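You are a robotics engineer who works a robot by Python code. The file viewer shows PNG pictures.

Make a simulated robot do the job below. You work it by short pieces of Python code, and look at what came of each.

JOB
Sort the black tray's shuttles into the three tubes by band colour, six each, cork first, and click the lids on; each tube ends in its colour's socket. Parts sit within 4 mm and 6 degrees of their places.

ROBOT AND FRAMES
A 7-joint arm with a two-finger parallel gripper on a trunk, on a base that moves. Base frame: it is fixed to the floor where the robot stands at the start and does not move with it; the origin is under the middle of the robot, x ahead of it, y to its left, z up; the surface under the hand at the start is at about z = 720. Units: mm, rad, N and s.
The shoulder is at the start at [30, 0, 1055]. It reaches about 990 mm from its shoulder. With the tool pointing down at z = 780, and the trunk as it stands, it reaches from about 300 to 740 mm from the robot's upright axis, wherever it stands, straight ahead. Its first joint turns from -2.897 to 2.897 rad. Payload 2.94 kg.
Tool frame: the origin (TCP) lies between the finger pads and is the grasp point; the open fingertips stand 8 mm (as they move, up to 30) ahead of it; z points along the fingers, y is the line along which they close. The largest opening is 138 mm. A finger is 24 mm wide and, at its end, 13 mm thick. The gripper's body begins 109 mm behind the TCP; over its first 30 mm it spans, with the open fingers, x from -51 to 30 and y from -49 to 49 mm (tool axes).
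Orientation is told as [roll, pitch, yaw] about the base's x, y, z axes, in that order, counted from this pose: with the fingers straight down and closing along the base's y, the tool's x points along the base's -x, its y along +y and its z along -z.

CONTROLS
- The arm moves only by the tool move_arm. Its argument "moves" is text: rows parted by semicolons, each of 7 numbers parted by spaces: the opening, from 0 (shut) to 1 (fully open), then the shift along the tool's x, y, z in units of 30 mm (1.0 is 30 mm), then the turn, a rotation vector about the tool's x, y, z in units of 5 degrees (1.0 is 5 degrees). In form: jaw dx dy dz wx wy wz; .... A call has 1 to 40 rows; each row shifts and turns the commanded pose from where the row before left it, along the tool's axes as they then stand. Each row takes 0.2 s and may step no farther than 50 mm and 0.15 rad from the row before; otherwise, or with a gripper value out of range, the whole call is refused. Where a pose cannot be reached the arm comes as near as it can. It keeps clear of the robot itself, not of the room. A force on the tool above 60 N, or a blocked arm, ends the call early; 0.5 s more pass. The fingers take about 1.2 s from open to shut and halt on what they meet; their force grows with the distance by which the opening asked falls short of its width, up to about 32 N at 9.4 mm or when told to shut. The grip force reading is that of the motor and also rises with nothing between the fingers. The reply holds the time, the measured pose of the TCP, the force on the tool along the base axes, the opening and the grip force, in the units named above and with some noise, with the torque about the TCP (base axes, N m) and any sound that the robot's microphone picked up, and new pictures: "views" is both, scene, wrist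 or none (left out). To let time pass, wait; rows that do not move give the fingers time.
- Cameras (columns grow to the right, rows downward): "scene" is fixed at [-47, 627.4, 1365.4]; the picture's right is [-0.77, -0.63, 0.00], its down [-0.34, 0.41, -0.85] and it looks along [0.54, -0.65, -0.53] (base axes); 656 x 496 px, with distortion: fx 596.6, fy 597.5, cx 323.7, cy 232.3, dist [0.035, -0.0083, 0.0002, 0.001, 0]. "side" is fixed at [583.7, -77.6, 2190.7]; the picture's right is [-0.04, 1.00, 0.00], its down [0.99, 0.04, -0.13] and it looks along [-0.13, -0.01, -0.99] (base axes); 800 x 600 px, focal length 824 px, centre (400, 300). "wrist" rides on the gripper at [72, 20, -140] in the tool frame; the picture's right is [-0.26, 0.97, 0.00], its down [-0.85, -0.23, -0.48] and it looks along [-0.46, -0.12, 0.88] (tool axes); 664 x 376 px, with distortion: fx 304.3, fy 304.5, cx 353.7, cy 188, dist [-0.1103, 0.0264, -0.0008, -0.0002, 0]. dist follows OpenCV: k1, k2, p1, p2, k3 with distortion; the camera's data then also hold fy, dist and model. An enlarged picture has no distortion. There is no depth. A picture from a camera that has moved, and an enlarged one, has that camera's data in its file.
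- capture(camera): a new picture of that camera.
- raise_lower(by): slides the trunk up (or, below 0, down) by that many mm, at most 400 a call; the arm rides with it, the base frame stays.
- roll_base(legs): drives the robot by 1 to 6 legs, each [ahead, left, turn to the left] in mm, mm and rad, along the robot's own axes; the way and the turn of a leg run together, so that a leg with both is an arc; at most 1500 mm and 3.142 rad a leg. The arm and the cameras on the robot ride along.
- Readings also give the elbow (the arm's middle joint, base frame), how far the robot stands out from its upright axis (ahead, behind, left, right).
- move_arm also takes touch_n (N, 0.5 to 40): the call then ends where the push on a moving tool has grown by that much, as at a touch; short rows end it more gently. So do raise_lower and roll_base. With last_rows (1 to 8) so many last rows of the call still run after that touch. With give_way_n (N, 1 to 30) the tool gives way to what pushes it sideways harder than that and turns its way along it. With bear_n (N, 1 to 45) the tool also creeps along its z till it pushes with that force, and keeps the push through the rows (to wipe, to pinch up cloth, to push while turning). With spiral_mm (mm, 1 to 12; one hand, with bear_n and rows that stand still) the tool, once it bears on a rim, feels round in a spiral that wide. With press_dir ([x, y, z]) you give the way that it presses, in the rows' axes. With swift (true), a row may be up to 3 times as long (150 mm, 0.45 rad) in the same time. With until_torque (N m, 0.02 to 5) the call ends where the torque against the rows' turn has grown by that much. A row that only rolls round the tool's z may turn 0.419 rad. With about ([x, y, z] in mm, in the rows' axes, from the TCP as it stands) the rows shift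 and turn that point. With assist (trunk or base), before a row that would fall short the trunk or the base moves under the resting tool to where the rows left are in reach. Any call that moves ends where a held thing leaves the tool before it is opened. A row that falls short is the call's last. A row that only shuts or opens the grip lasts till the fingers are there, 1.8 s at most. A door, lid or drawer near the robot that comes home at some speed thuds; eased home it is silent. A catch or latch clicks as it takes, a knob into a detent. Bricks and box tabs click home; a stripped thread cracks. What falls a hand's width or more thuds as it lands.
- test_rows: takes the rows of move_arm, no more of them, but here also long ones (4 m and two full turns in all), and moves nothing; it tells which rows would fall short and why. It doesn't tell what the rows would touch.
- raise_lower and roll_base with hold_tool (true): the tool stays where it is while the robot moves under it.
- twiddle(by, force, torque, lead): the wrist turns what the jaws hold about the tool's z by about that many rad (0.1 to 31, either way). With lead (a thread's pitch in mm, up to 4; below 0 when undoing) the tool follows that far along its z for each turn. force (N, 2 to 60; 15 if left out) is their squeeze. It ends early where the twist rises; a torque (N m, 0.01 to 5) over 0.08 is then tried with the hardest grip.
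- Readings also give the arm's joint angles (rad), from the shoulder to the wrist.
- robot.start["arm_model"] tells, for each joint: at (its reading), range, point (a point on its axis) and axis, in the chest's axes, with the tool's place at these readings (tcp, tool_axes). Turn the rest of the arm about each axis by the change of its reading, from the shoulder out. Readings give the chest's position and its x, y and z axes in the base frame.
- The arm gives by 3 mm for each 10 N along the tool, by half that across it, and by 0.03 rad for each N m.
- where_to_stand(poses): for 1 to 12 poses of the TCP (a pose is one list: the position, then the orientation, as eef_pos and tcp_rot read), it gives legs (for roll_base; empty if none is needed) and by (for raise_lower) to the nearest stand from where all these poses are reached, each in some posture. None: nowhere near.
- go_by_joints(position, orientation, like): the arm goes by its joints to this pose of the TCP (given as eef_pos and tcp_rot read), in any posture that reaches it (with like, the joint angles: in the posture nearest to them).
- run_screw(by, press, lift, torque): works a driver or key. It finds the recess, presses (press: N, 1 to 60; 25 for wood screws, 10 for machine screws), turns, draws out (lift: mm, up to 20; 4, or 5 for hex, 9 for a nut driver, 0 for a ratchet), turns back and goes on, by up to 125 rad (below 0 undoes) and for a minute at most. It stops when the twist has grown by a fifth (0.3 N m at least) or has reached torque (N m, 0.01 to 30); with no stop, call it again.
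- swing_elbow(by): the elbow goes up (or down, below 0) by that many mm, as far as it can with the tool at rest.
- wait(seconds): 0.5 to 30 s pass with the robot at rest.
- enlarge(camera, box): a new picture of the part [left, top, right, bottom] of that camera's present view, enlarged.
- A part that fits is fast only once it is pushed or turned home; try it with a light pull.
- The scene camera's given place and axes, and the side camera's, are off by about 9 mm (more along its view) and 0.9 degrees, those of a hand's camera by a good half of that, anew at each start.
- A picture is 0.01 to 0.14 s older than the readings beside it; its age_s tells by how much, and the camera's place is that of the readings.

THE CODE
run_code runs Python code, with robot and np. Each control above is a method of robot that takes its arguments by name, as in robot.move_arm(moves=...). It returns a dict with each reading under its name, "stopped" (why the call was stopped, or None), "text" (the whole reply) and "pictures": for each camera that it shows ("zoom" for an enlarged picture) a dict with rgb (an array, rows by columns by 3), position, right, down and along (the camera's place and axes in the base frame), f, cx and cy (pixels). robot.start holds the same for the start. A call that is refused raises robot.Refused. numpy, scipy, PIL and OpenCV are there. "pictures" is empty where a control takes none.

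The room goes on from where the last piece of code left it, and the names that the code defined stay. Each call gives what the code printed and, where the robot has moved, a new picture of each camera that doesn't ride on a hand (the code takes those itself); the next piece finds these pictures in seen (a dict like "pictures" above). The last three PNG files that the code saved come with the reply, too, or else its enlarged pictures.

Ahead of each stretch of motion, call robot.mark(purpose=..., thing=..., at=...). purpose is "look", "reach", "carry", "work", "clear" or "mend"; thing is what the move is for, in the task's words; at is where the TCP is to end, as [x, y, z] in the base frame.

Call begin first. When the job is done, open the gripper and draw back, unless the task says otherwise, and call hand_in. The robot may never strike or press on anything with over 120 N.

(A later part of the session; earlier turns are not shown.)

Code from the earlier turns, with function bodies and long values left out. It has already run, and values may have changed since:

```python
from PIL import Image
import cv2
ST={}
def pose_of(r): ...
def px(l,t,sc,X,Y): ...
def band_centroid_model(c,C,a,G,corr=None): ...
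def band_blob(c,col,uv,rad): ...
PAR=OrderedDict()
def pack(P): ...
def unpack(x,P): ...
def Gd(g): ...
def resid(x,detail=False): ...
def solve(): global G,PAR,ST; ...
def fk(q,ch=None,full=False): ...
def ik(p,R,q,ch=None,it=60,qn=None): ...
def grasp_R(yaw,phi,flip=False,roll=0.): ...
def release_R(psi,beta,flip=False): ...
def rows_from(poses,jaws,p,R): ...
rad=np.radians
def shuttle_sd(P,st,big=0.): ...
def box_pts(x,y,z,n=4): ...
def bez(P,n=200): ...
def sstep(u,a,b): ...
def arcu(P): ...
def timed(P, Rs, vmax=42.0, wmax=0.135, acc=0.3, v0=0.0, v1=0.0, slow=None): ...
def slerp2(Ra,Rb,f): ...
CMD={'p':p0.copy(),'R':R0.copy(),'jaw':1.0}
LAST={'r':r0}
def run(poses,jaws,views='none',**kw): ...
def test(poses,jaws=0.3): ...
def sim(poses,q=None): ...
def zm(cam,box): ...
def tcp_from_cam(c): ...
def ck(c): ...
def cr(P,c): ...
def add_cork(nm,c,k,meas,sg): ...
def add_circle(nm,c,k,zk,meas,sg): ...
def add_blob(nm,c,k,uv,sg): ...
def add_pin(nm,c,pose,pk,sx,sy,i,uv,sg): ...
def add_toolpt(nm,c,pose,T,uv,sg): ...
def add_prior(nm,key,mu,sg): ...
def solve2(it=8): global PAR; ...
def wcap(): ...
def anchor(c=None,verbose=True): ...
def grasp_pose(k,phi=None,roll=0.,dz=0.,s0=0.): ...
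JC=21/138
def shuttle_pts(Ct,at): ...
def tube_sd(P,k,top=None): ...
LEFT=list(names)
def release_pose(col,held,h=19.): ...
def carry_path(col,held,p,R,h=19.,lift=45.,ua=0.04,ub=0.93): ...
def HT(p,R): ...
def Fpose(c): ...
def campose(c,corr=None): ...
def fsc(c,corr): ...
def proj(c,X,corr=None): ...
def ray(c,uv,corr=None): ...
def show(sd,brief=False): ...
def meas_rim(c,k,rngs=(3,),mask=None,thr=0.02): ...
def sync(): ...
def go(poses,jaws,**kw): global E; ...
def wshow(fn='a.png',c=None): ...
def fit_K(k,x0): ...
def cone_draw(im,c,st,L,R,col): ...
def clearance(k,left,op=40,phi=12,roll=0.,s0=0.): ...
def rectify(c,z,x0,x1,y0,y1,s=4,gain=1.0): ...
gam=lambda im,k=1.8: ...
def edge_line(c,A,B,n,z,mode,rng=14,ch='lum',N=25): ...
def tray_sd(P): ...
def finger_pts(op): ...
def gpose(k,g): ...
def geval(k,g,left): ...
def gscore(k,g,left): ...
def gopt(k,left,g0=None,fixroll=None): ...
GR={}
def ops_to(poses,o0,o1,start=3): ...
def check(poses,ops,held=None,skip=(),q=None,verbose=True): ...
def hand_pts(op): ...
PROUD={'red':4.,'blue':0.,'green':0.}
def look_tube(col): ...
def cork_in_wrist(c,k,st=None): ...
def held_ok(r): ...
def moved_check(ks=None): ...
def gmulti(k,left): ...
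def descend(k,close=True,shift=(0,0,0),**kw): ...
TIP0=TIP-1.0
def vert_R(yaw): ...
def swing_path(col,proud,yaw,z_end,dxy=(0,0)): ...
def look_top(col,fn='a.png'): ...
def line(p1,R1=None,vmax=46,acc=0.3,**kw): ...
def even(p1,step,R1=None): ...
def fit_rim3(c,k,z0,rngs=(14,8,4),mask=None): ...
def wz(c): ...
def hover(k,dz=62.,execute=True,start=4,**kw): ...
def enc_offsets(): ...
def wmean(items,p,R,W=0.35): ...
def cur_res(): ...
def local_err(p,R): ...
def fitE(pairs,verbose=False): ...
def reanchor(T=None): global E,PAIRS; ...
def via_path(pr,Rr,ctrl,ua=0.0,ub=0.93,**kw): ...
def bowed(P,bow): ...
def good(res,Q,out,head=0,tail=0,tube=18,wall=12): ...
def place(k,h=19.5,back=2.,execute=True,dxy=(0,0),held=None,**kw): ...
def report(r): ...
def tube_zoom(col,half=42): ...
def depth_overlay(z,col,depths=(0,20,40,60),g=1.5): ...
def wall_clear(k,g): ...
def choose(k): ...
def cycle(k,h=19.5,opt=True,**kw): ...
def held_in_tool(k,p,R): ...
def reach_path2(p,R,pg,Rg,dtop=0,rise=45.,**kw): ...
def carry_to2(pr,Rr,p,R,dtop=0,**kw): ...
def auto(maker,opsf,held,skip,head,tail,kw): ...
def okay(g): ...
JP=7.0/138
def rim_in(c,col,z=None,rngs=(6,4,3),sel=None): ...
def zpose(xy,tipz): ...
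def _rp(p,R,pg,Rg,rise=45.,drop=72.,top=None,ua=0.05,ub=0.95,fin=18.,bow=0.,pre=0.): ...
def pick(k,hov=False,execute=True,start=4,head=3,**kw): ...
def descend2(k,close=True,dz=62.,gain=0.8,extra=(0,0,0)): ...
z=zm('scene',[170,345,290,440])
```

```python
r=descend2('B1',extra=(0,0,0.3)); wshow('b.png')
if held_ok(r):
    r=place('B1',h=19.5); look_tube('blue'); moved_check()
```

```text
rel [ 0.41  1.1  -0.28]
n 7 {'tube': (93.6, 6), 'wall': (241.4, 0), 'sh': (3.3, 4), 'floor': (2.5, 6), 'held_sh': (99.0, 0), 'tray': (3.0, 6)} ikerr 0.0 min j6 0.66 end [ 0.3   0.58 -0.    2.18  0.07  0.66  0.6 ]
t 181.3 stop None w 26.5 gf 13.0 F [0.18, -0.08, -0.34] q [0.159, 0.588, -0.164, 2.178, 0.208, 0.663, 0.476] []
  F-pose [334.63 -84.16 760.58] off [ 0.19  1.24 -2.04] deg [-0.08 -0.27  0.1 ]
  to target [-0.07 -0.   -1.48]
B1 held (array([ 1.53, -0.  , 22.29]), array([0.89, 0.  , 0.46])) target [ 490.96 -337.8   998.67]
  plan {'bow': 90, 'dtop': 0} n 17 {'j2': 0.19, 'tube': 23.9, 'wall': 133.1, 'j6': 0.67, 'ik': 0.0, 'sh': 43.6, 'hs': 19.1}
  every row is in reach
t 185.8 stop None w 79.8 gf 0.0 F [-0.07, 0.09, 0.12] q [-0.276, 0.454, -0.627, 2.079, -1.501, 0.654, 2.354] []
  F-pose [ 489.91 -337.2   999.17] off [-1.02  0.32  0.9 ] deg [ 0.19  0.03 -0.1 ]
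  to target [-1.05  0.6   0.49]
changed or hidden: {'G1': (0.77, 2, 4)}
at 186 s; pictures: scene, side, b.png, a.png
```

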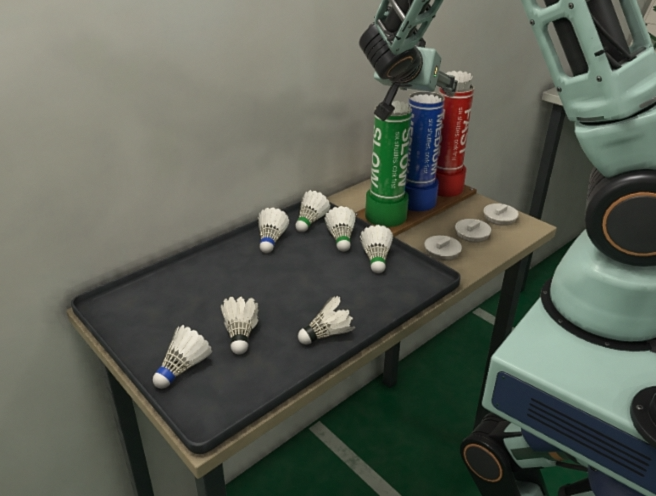

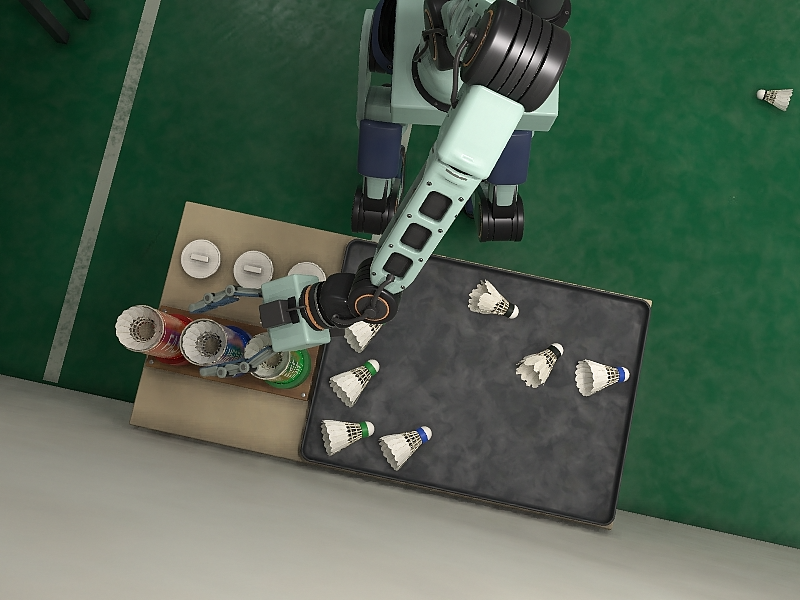

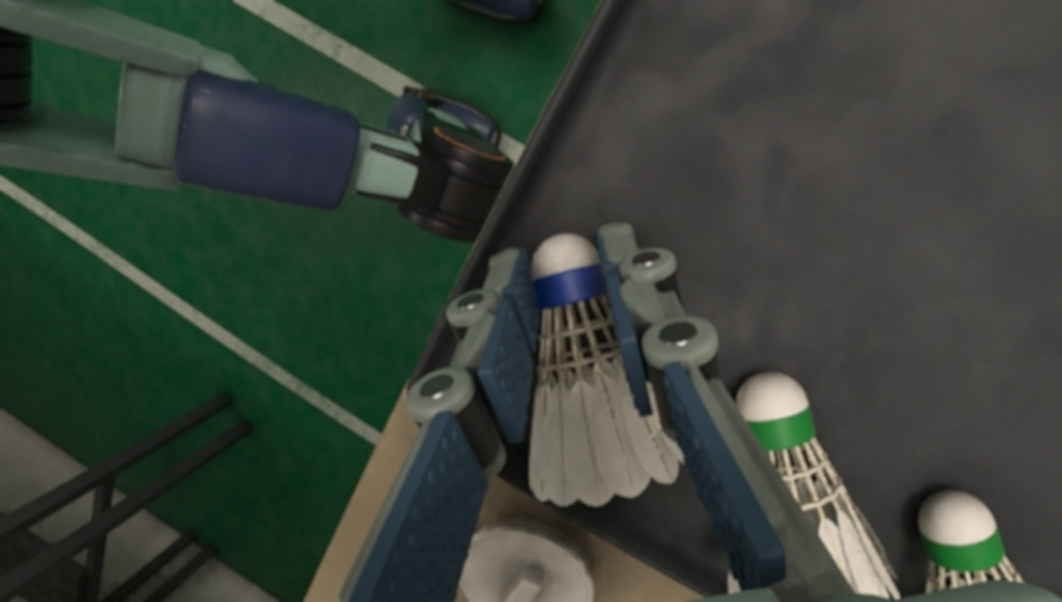

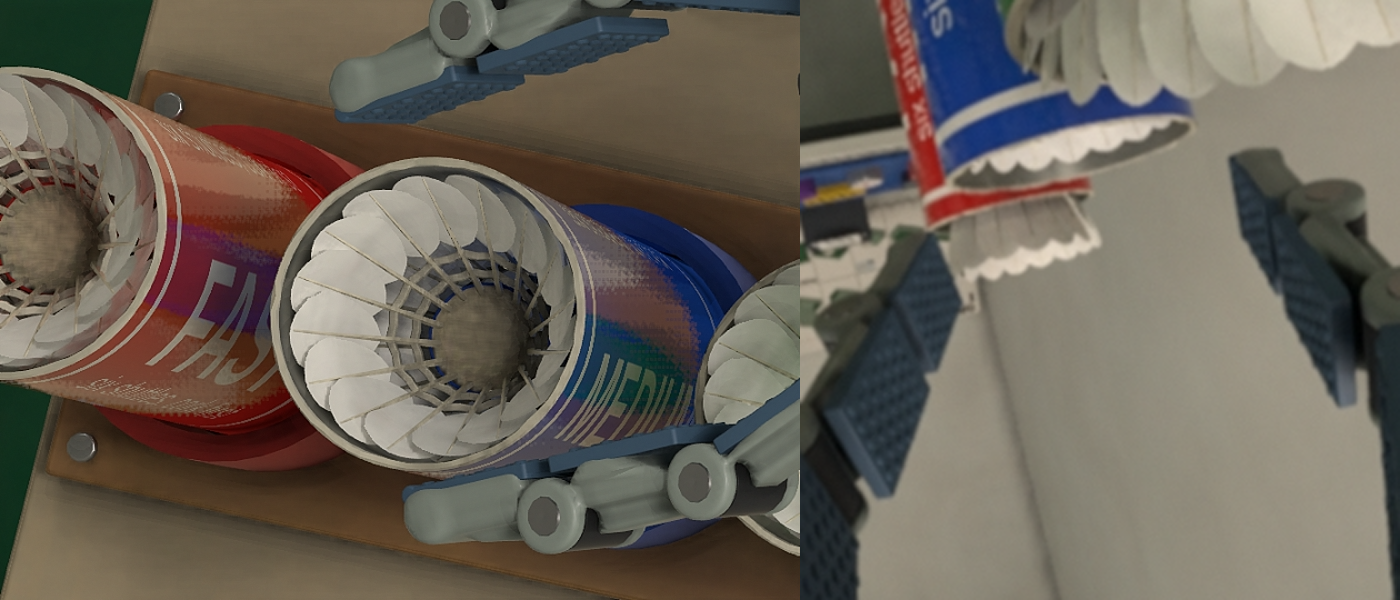

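```python
r=cycle('B6',h=19.5)
```

```text
B6 [10.   -5.    6.6   0.75  0.   36.  ] wall 26.8 {'floor': 1.9, 'gap': 5.0, 'own': 5.0}
B6 target [619.38 -22.58 760.19] local err [ 0.16  0.27 -0.21]
  plan {'bow': 0, 'dtop': 20} n 19 {'j2': 0.28, 'tube': 31.2, 'wall': 26.9, 'j6': 0.88, 'ik': 0.0, 'sh': 4.7, 'hs': 99.0}
  every row is in reach
t 190.4 stop None w 26.3 gf 12.5 F [0.23, 0.15, -0.25] q [0.161, 0.967, 0.061, 1.321, 0.171, 0.909, 0.756] []
  F-pose [619.56 -23.19 758.3 ] off [ 0.34 -0.34 -2.1 ] deg [ 0.1   0.08 -0.09]
  to target [ 0.19 -0.61 -1.89]
B6 held (array([ 1.13,  0.  , 19.56]), array([ 0.91, -0.  ,  0.4 ])) target [ 491.38 -339.38  995.96]
  plan {'bow': 0, 'dtop': 0} n 18 {'j2': 0.31, 'tube': 30.8, 'wall': 26.2, 'j6': 0.92, 'ik': 0.0, 'sh': 57.3, 'hs': 15.5}
  every row is in reach
t 195.1 stop None w 79.6 gf 0.0 F [0.17, 0.2, -0.12] q [-0.367, 0.525, -0.724, 2.101, -1.581, 0.646, 2.498] []
  F-pose [ 490.91 -338.71  994.56] off [-0.5   0.44 -0.92] deg [ 0.27 -0.19 -0.06]
  to target [-0.48  0.67 -1.4 ]
changed or hidden: {'G1': (0.65, 3, 6)}
at 195 s; pictures: scene, side, b.png, a.png
```

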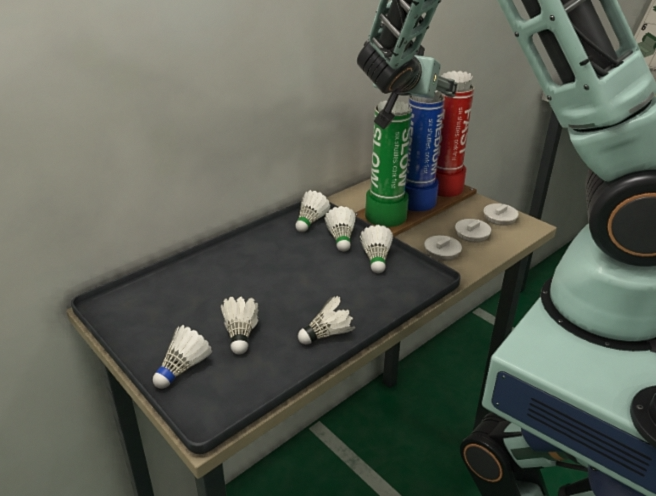

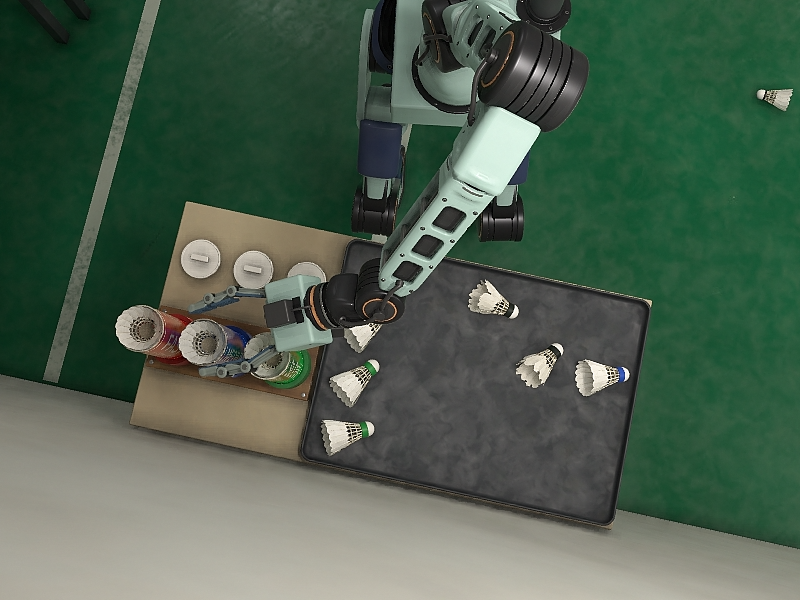

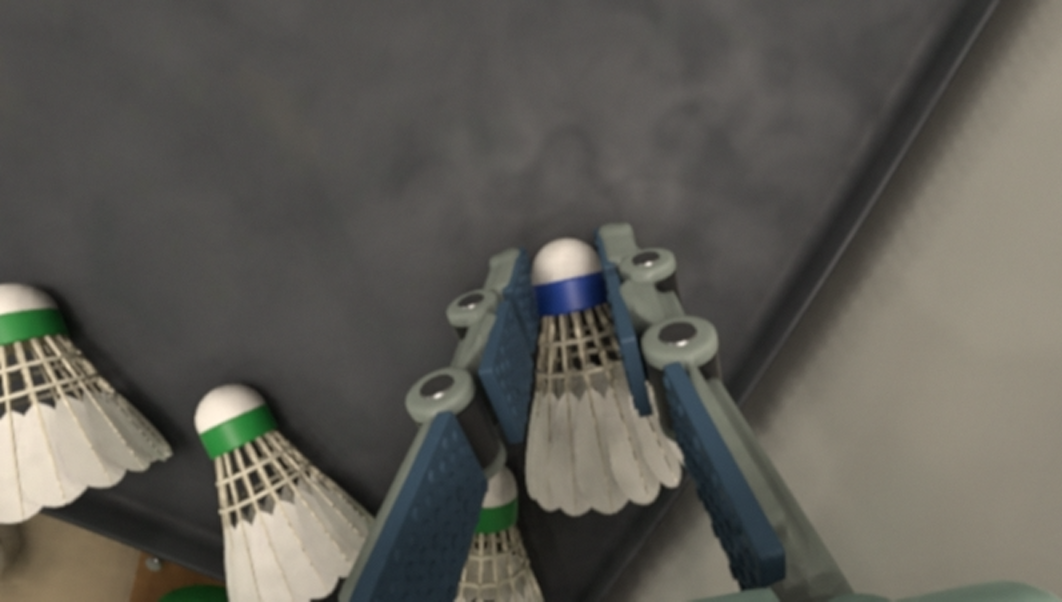

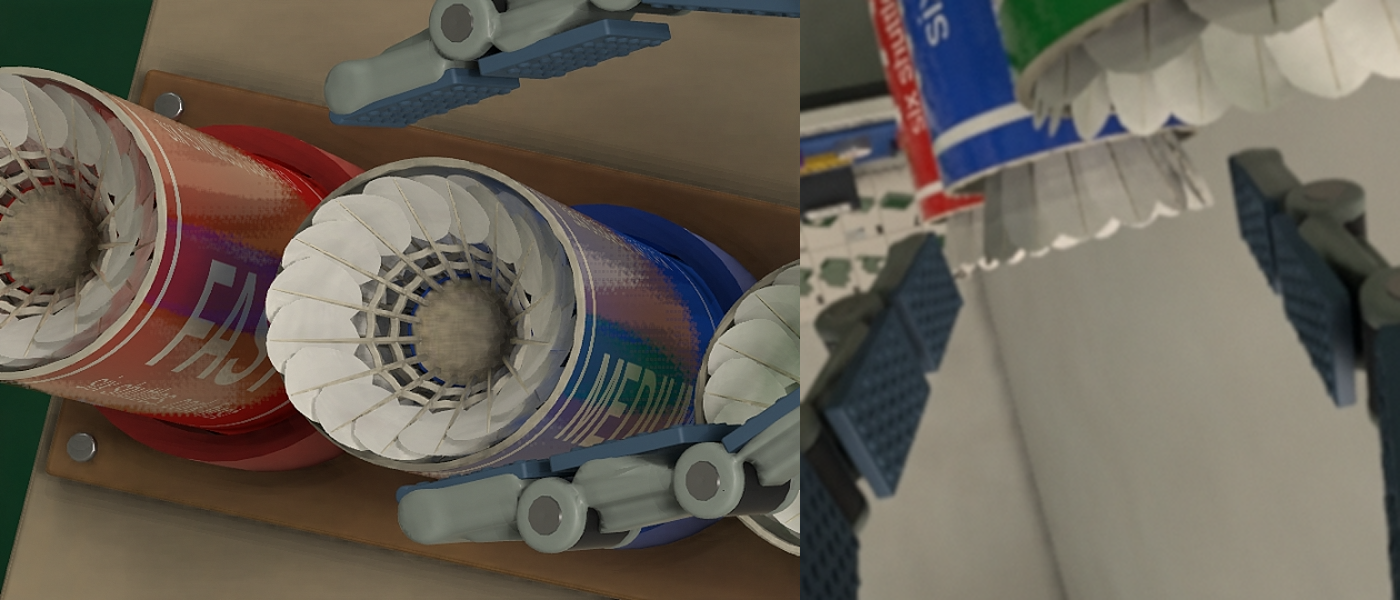

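```python
PROUD['blue']=21.
r=cycle('G1',h=27.5,start=5,rise=60.)
```

```text
G1 [12.  0.  8.  0.  0. 40.] wall 183.9 {'floor': 2.6, 'gap': 7.0, 'own': 7.0}
G1 target [ 420.16 -101.95  758.58] local err [-0.11  0.52 -0.49]
  plan {'bow': 30, 'dtop': 0} n 19 {'j2': 0.17, 'tube': 21.0, 'wall': 111.7, 'j6': 0.69, 'ik': 0.0, 'sh': 6.8, 'hs': 99.0}
  every row is in reach
t 199.9 stop None w 25.6 gf 13.4 F [-0.12, 0.13, -0.23] q [0.187, 0.679, -0.175, 1.963, 0.34, 0.716, 0.29] []
  F-pose [ 420.86 -102.17  758.85] off [ 0.58  0.3  -0.22] deg [0.15 0.02 0.07]
  to target [ 0.7  -0.22  0.27]
G1 held (array([ 0.25,  0.  , 18.91]), array([0.9 , 0.  , 0.44])) target [ 507.61 -245.02 1003.49]
  plan {'bow': 30, 'dtop': 0} n 17 {'j2': 0.19, 'tube': 31.5, 'wall': 133.5, 'j6': 0.7, 'ik': 0.0, 'sh': 48.8, 'hs': 20.8}
  every row is in reach
t 204.4 stop None w 80.4 gf 0.0 F [0.15, 0.11, -0.01] q [-0.592, 0.531, -0.73, 2.03, -1.192, 0.806, 2.272] []
  F-pose [ 507.58 -244.48 1003.12] off [-0.07  0.3   0.15] deg [-0.08  0.01 -0.11]
  to target [-0.04  0.54 -0.37]
changed or hidden: {'K1': (0.74, 0, 0), 'G2': (0.78, 0, 0)}
at 204 s; pictures: scene, side, b.png, a.png
```

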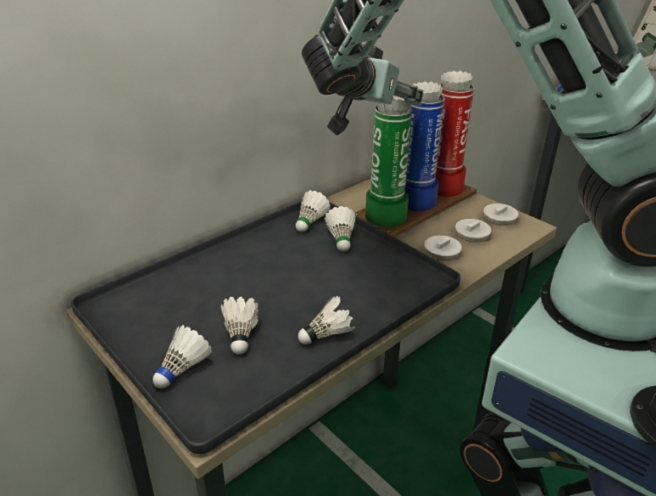

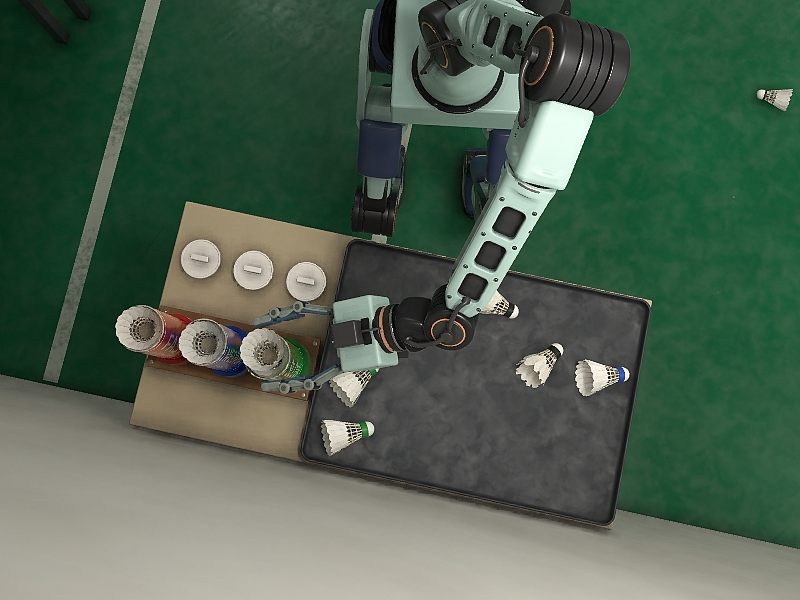

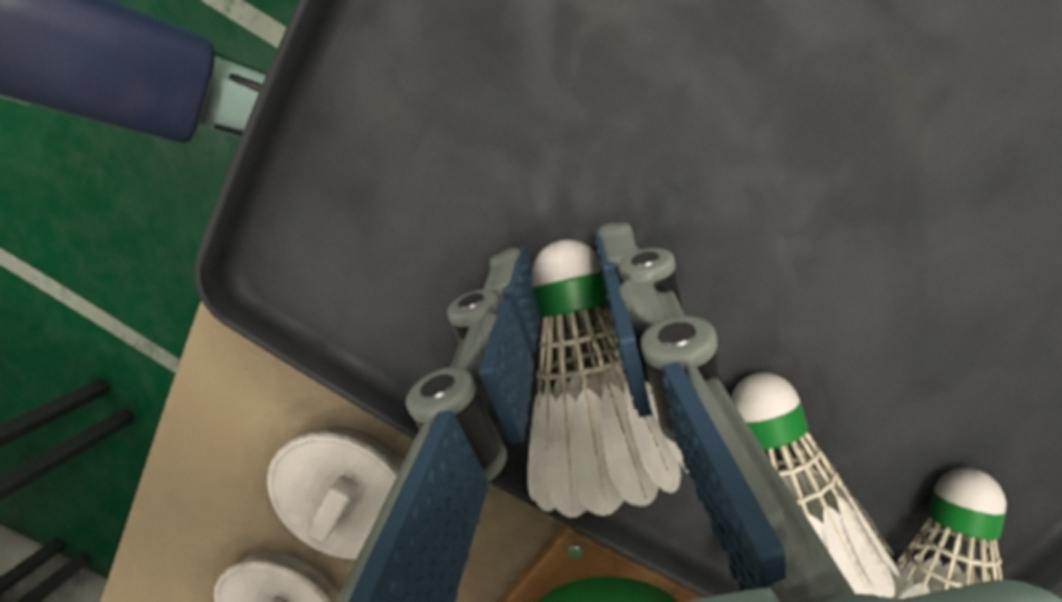

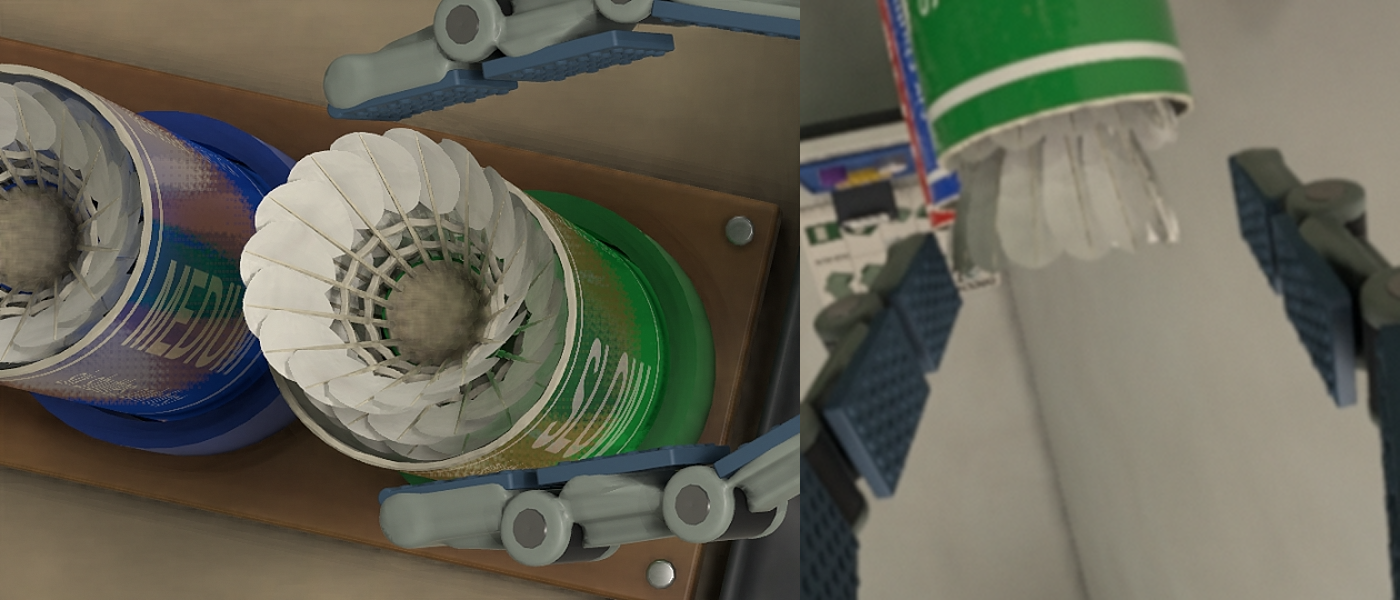

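```python
PROUD['green']=36.
def enter(col,proud,off,z_in,z_c,start=5):
    poses=swing_path(col,proud,rad(100),z_in,dxy=off)
    pe,Rv=poses[-1]; pc=pe+np.r_[-np.array(off),z_c-z_in]
    poses=poses+[(pe+(pc-pe)*[0.55,0.55,0.6],Rv),(pc,Rv)]
    ops=ops_to(poses,CMD['jaw']*138,7,start=start)
    res,Q,out=check(poses,ops); t=test(poses); print(t,np.array(out['tube']).round(),'j2',Q[:,1].min()); assert t=='every row is in reach'
    robot.mark(purpose='reach',thing='top shuttle in the %s tube'%col,at=poses[-1][0].round().tolist())
    return go(poses,[o/138 for o in ops])
def tipz(): return CMD['p'][2]-TIP0-PAR['tz'][0]
def push_to(col,z,step=3.0,touch=3.5,dxy=(0,0),still=0):
    t=np.r_[CMD['p'][:2]+dxy,PAR['tz'][0]+z+TIP0]
    robot.mark(purpose='work',thing='push the stack down the %s tube'%col,at=t.round().tolist())
    poses=even(t,step); poses=[(np.r_[t[:2],p[2]],R) if i>1 else (p,R) for i,(p,R) in enumerate(poses)]
    r=go(poses+[poses[-1]]*still,JP,touch_n=touch)
    if r['stopped']: reanchor()
    print('  tips at',round(tipz(),1)); return r
r=enter('green',33,(-4.5,-2.5),17,5)
zc=look_top('green','b.png')
r=push_to('green',-80,step=3.0)
zc=look_top('green')
```

```text
n 16 {'tube': (-31.5, 15), 'wall': (107.6, 15), 'sh': (99.0, 0), 'floor': (243.3, 15), 'held_sh': (99.0, 0), 'tray': (290.6, 0)} ikerr 0.0 min j6 0.96 end [ 0.5   0.51  0.01  1.39 -0.    1.24  0.9 ]
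every row is in reach [  5.   5.   5.  11.  14.  14.  15.  16.  18.  19.  12.  -5. -17. -21. -28. -31.] j2 0.2600198325928313
t 208.1 stop None w 6.7 gf 0.0 F [0.8, -0.8, 0.2] q [0.246, 0.532, -0.374, 1.396, 0.194, 1.246, 0.77] []
  F-pose [ 511.58 -262.86  997.31] off [ 0.33  0.38 -0.12] deg [-0.1  -0.23 -0.39]
t 212.4 stop stopped in row 18: the force on the tool changed by as much as was asked; the commanded pose now lies on the row's line, as far along as the tool got w 6.7 gf 0.0 F [0.0, 0.2, -0.2] q [0.25, 0.571, -0.363, 1.468, 0.211, 1.138, 0.756] []
  F-pose [ 510.85 -263.75  952.91] off [-0.37 -0.55 39.67] deg [-0.09 -0.15 -0.34]
  tips at -40.9
at 212 s; pictures: scene, side, b.png, a.png
```

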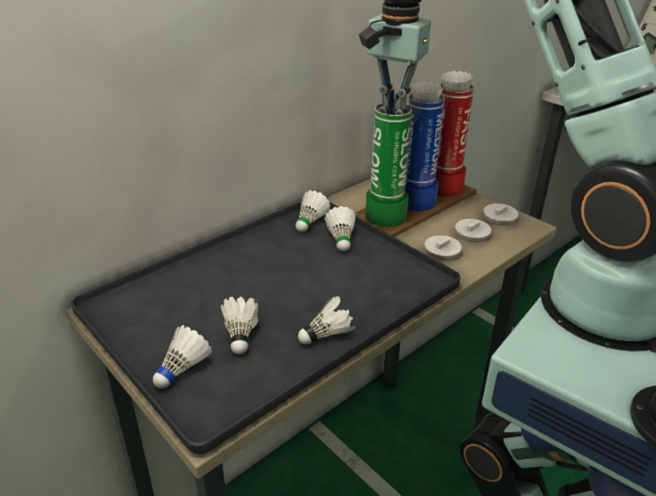

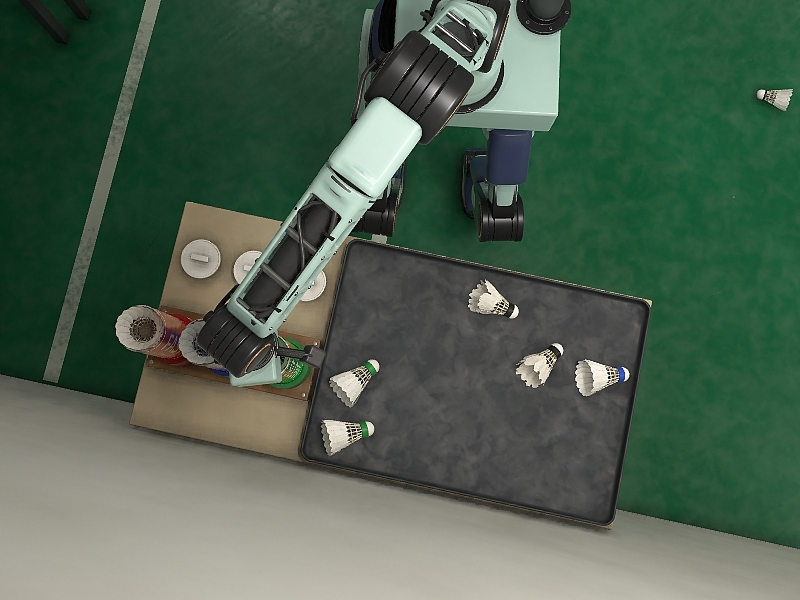

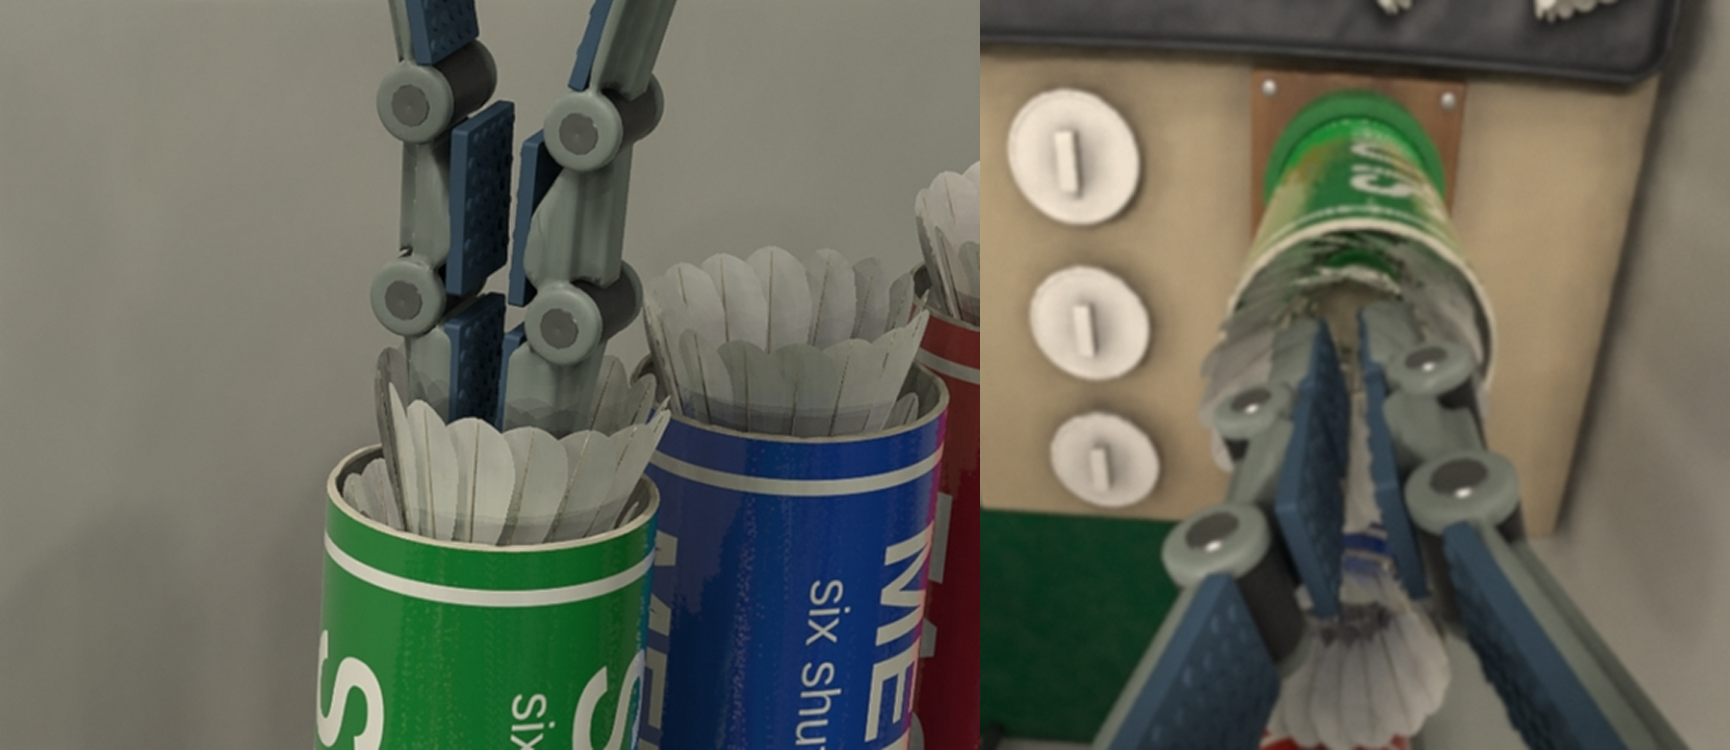

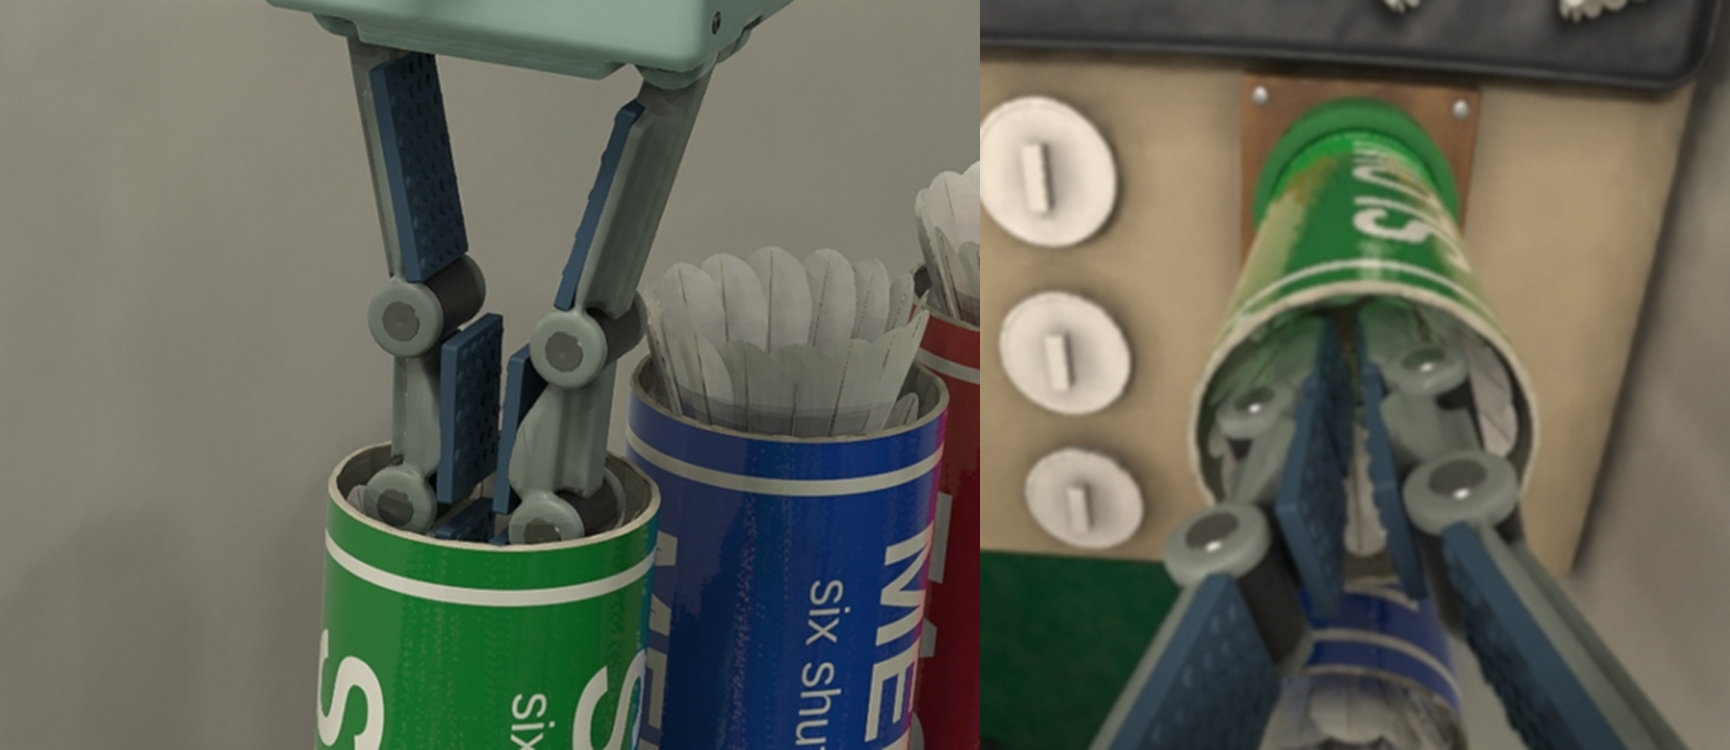

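```python
import inspect
print(PROUD, LEFT, tipz())
```

```text
{'red': 20.0, 'blue': 21.0, 'green': 36.0} ['B4', 'G2', 'G4'] -40.904099899876655
at 212 s; pictures: none, as the robot has not moved
```

```python
LAST['c']=wcap(); look_top('green')
```

```text
at 212 s; pictures: a.png
```

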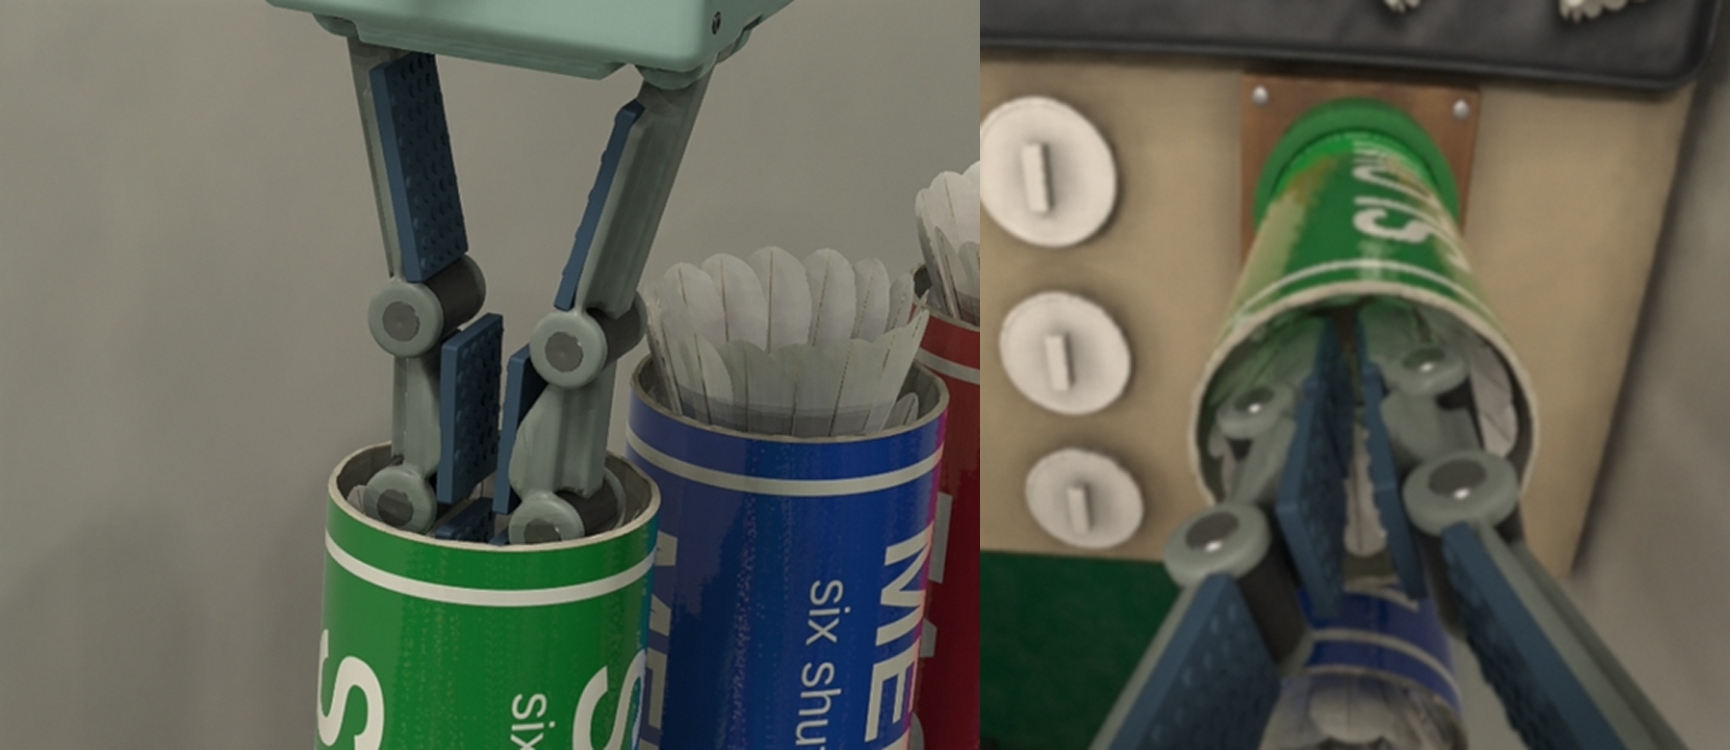

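```python
r=push_to('green',-80,step=2.4,touch=3)
print(r['text'])
look_top('green')
```

```text
t 213.6 stop stopped in row 3: the force on the tool changed by as much as was asked; the commanded pose now lies on the row's line, as far along as the tool got w 6.7 gf 0.1 F [-0.1, 0.0, -0.2] q [0.25, 0.572, -0.363, 1.47, 0.211, 1.133, 0.754] []
  F-pose [ 510.11 -264.48  951.22] off [-0.42 -0.89 37.98] deg [-0.01 -0.05  0.03]
  tips at -42.6
time: 213.6
eef_pos: [511.6, -262.6, 949.8]
tcp_rot: [0.002, -0.006, -1.403]
wrist_force: [-0.1, 0.0, -0.2]
ft_torque: [-0.02, -0.02, 0.01]
gripper_width: 6.7
finger_force: 0.1
joint angles: [0.25, 0.572, -0.363, 1.47, 0.211, 1.133, 0.754]
elbow: [245.0, -67.7, 1337.0]
joints allow a turn about the tool's z of: [2.793, -4.538]
trunk travel left (down, up): [-275.0, 179.0]
robot x, y, heading: [-5.7, -1.2, 0.001]
stands out: [563.0, 283.0, 283.0, 315.0]
chest position: [-0.5, 0.0, 1055.8]
chest axes: [[1.0, 0.0, -0.0001], [0.0, 1.0, 0.0], [0.0001, 0.0, 1.0]]
stops so far: 1
stopped in row 3: the force on the tool changed by as much as was asked; the commanded pose now lies on the row's line, as far along as the tool got
at 214 s; pictures: scene, side, a.png
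```

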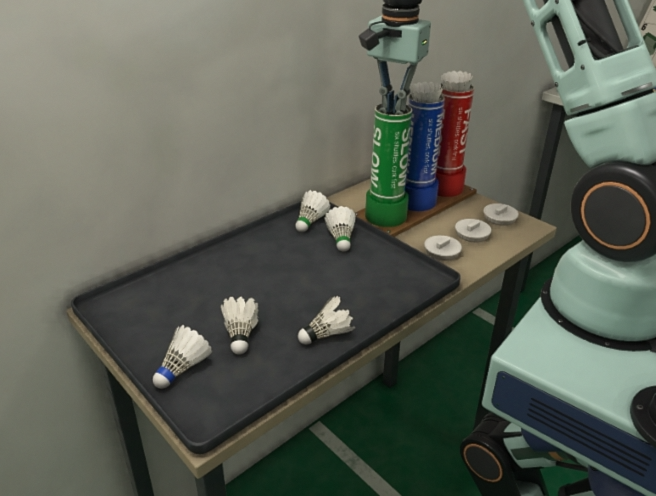

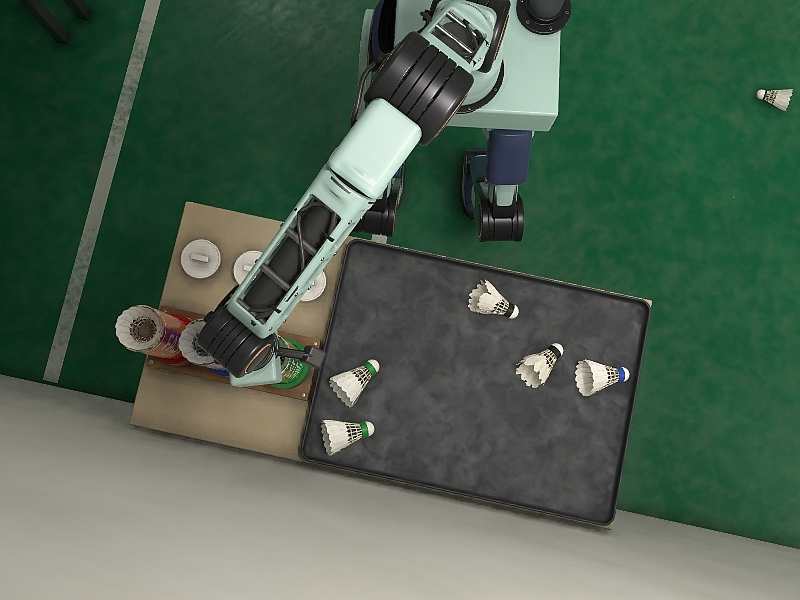

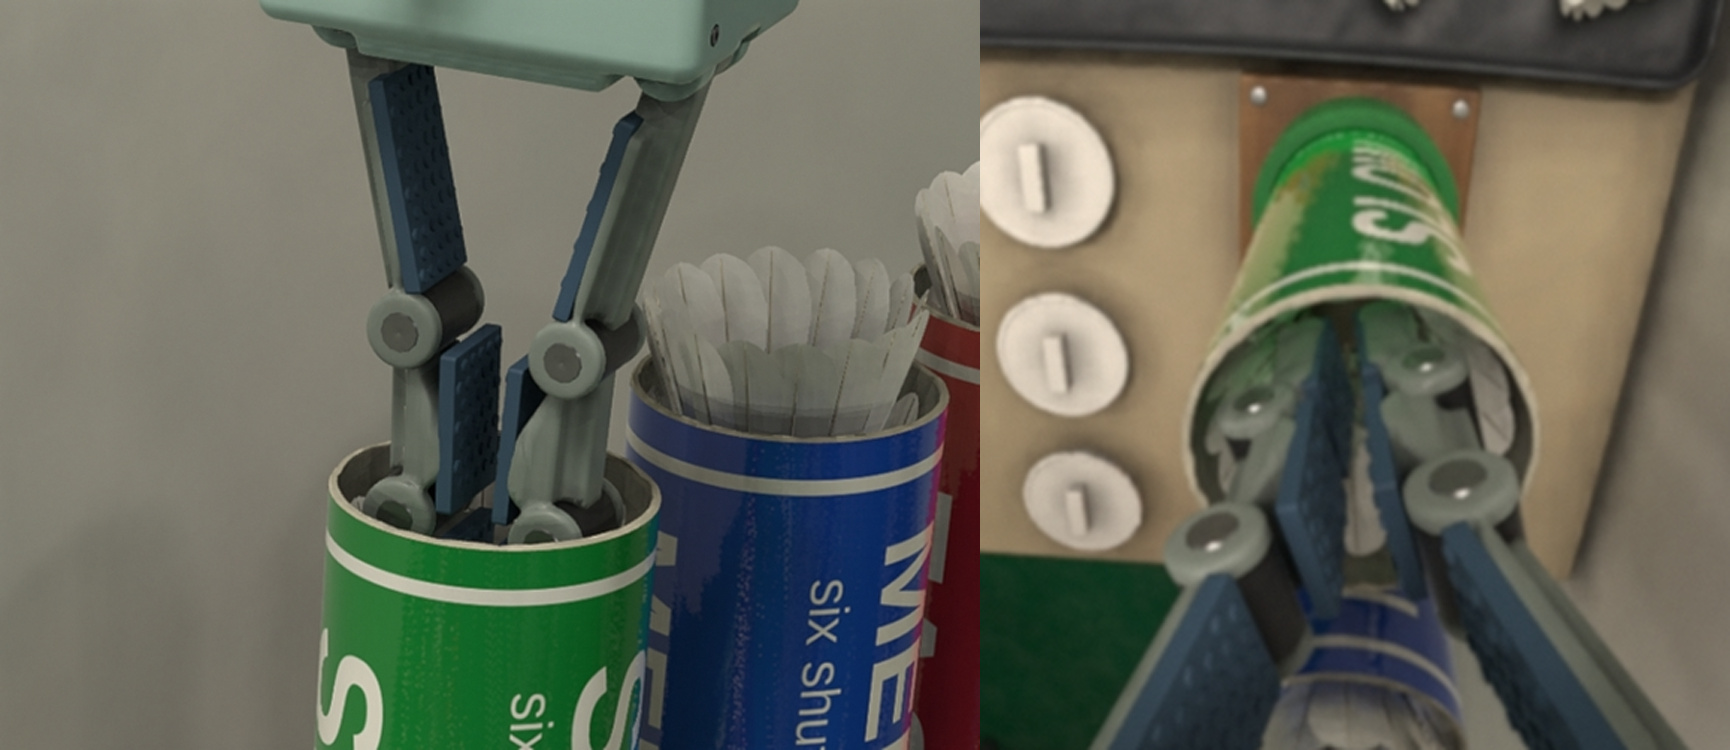

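```python
r=push_to('green',-80,step=2.4,touch=4.5)
look_top('green')
```

```text
t 215.1 stop stopped in row 5: the force on the tool changed by as much as was asked; the commanded pose now lies on the row's line, as far along as the tool got w 6.7 gf 0.1 F [0.3, 0.4, 0.1] q [0.251, 0.579, -0.361, 1.473, 0.215, 1.122, 0.752] []
  F-pose [ 511.61 -263.31  946.13] off [ 1.83  1.01 32.89] deg [-0.01 -0.07 -0.04]
  tips at -47.7
at 215 s; pictures: scene, side, a.png
```

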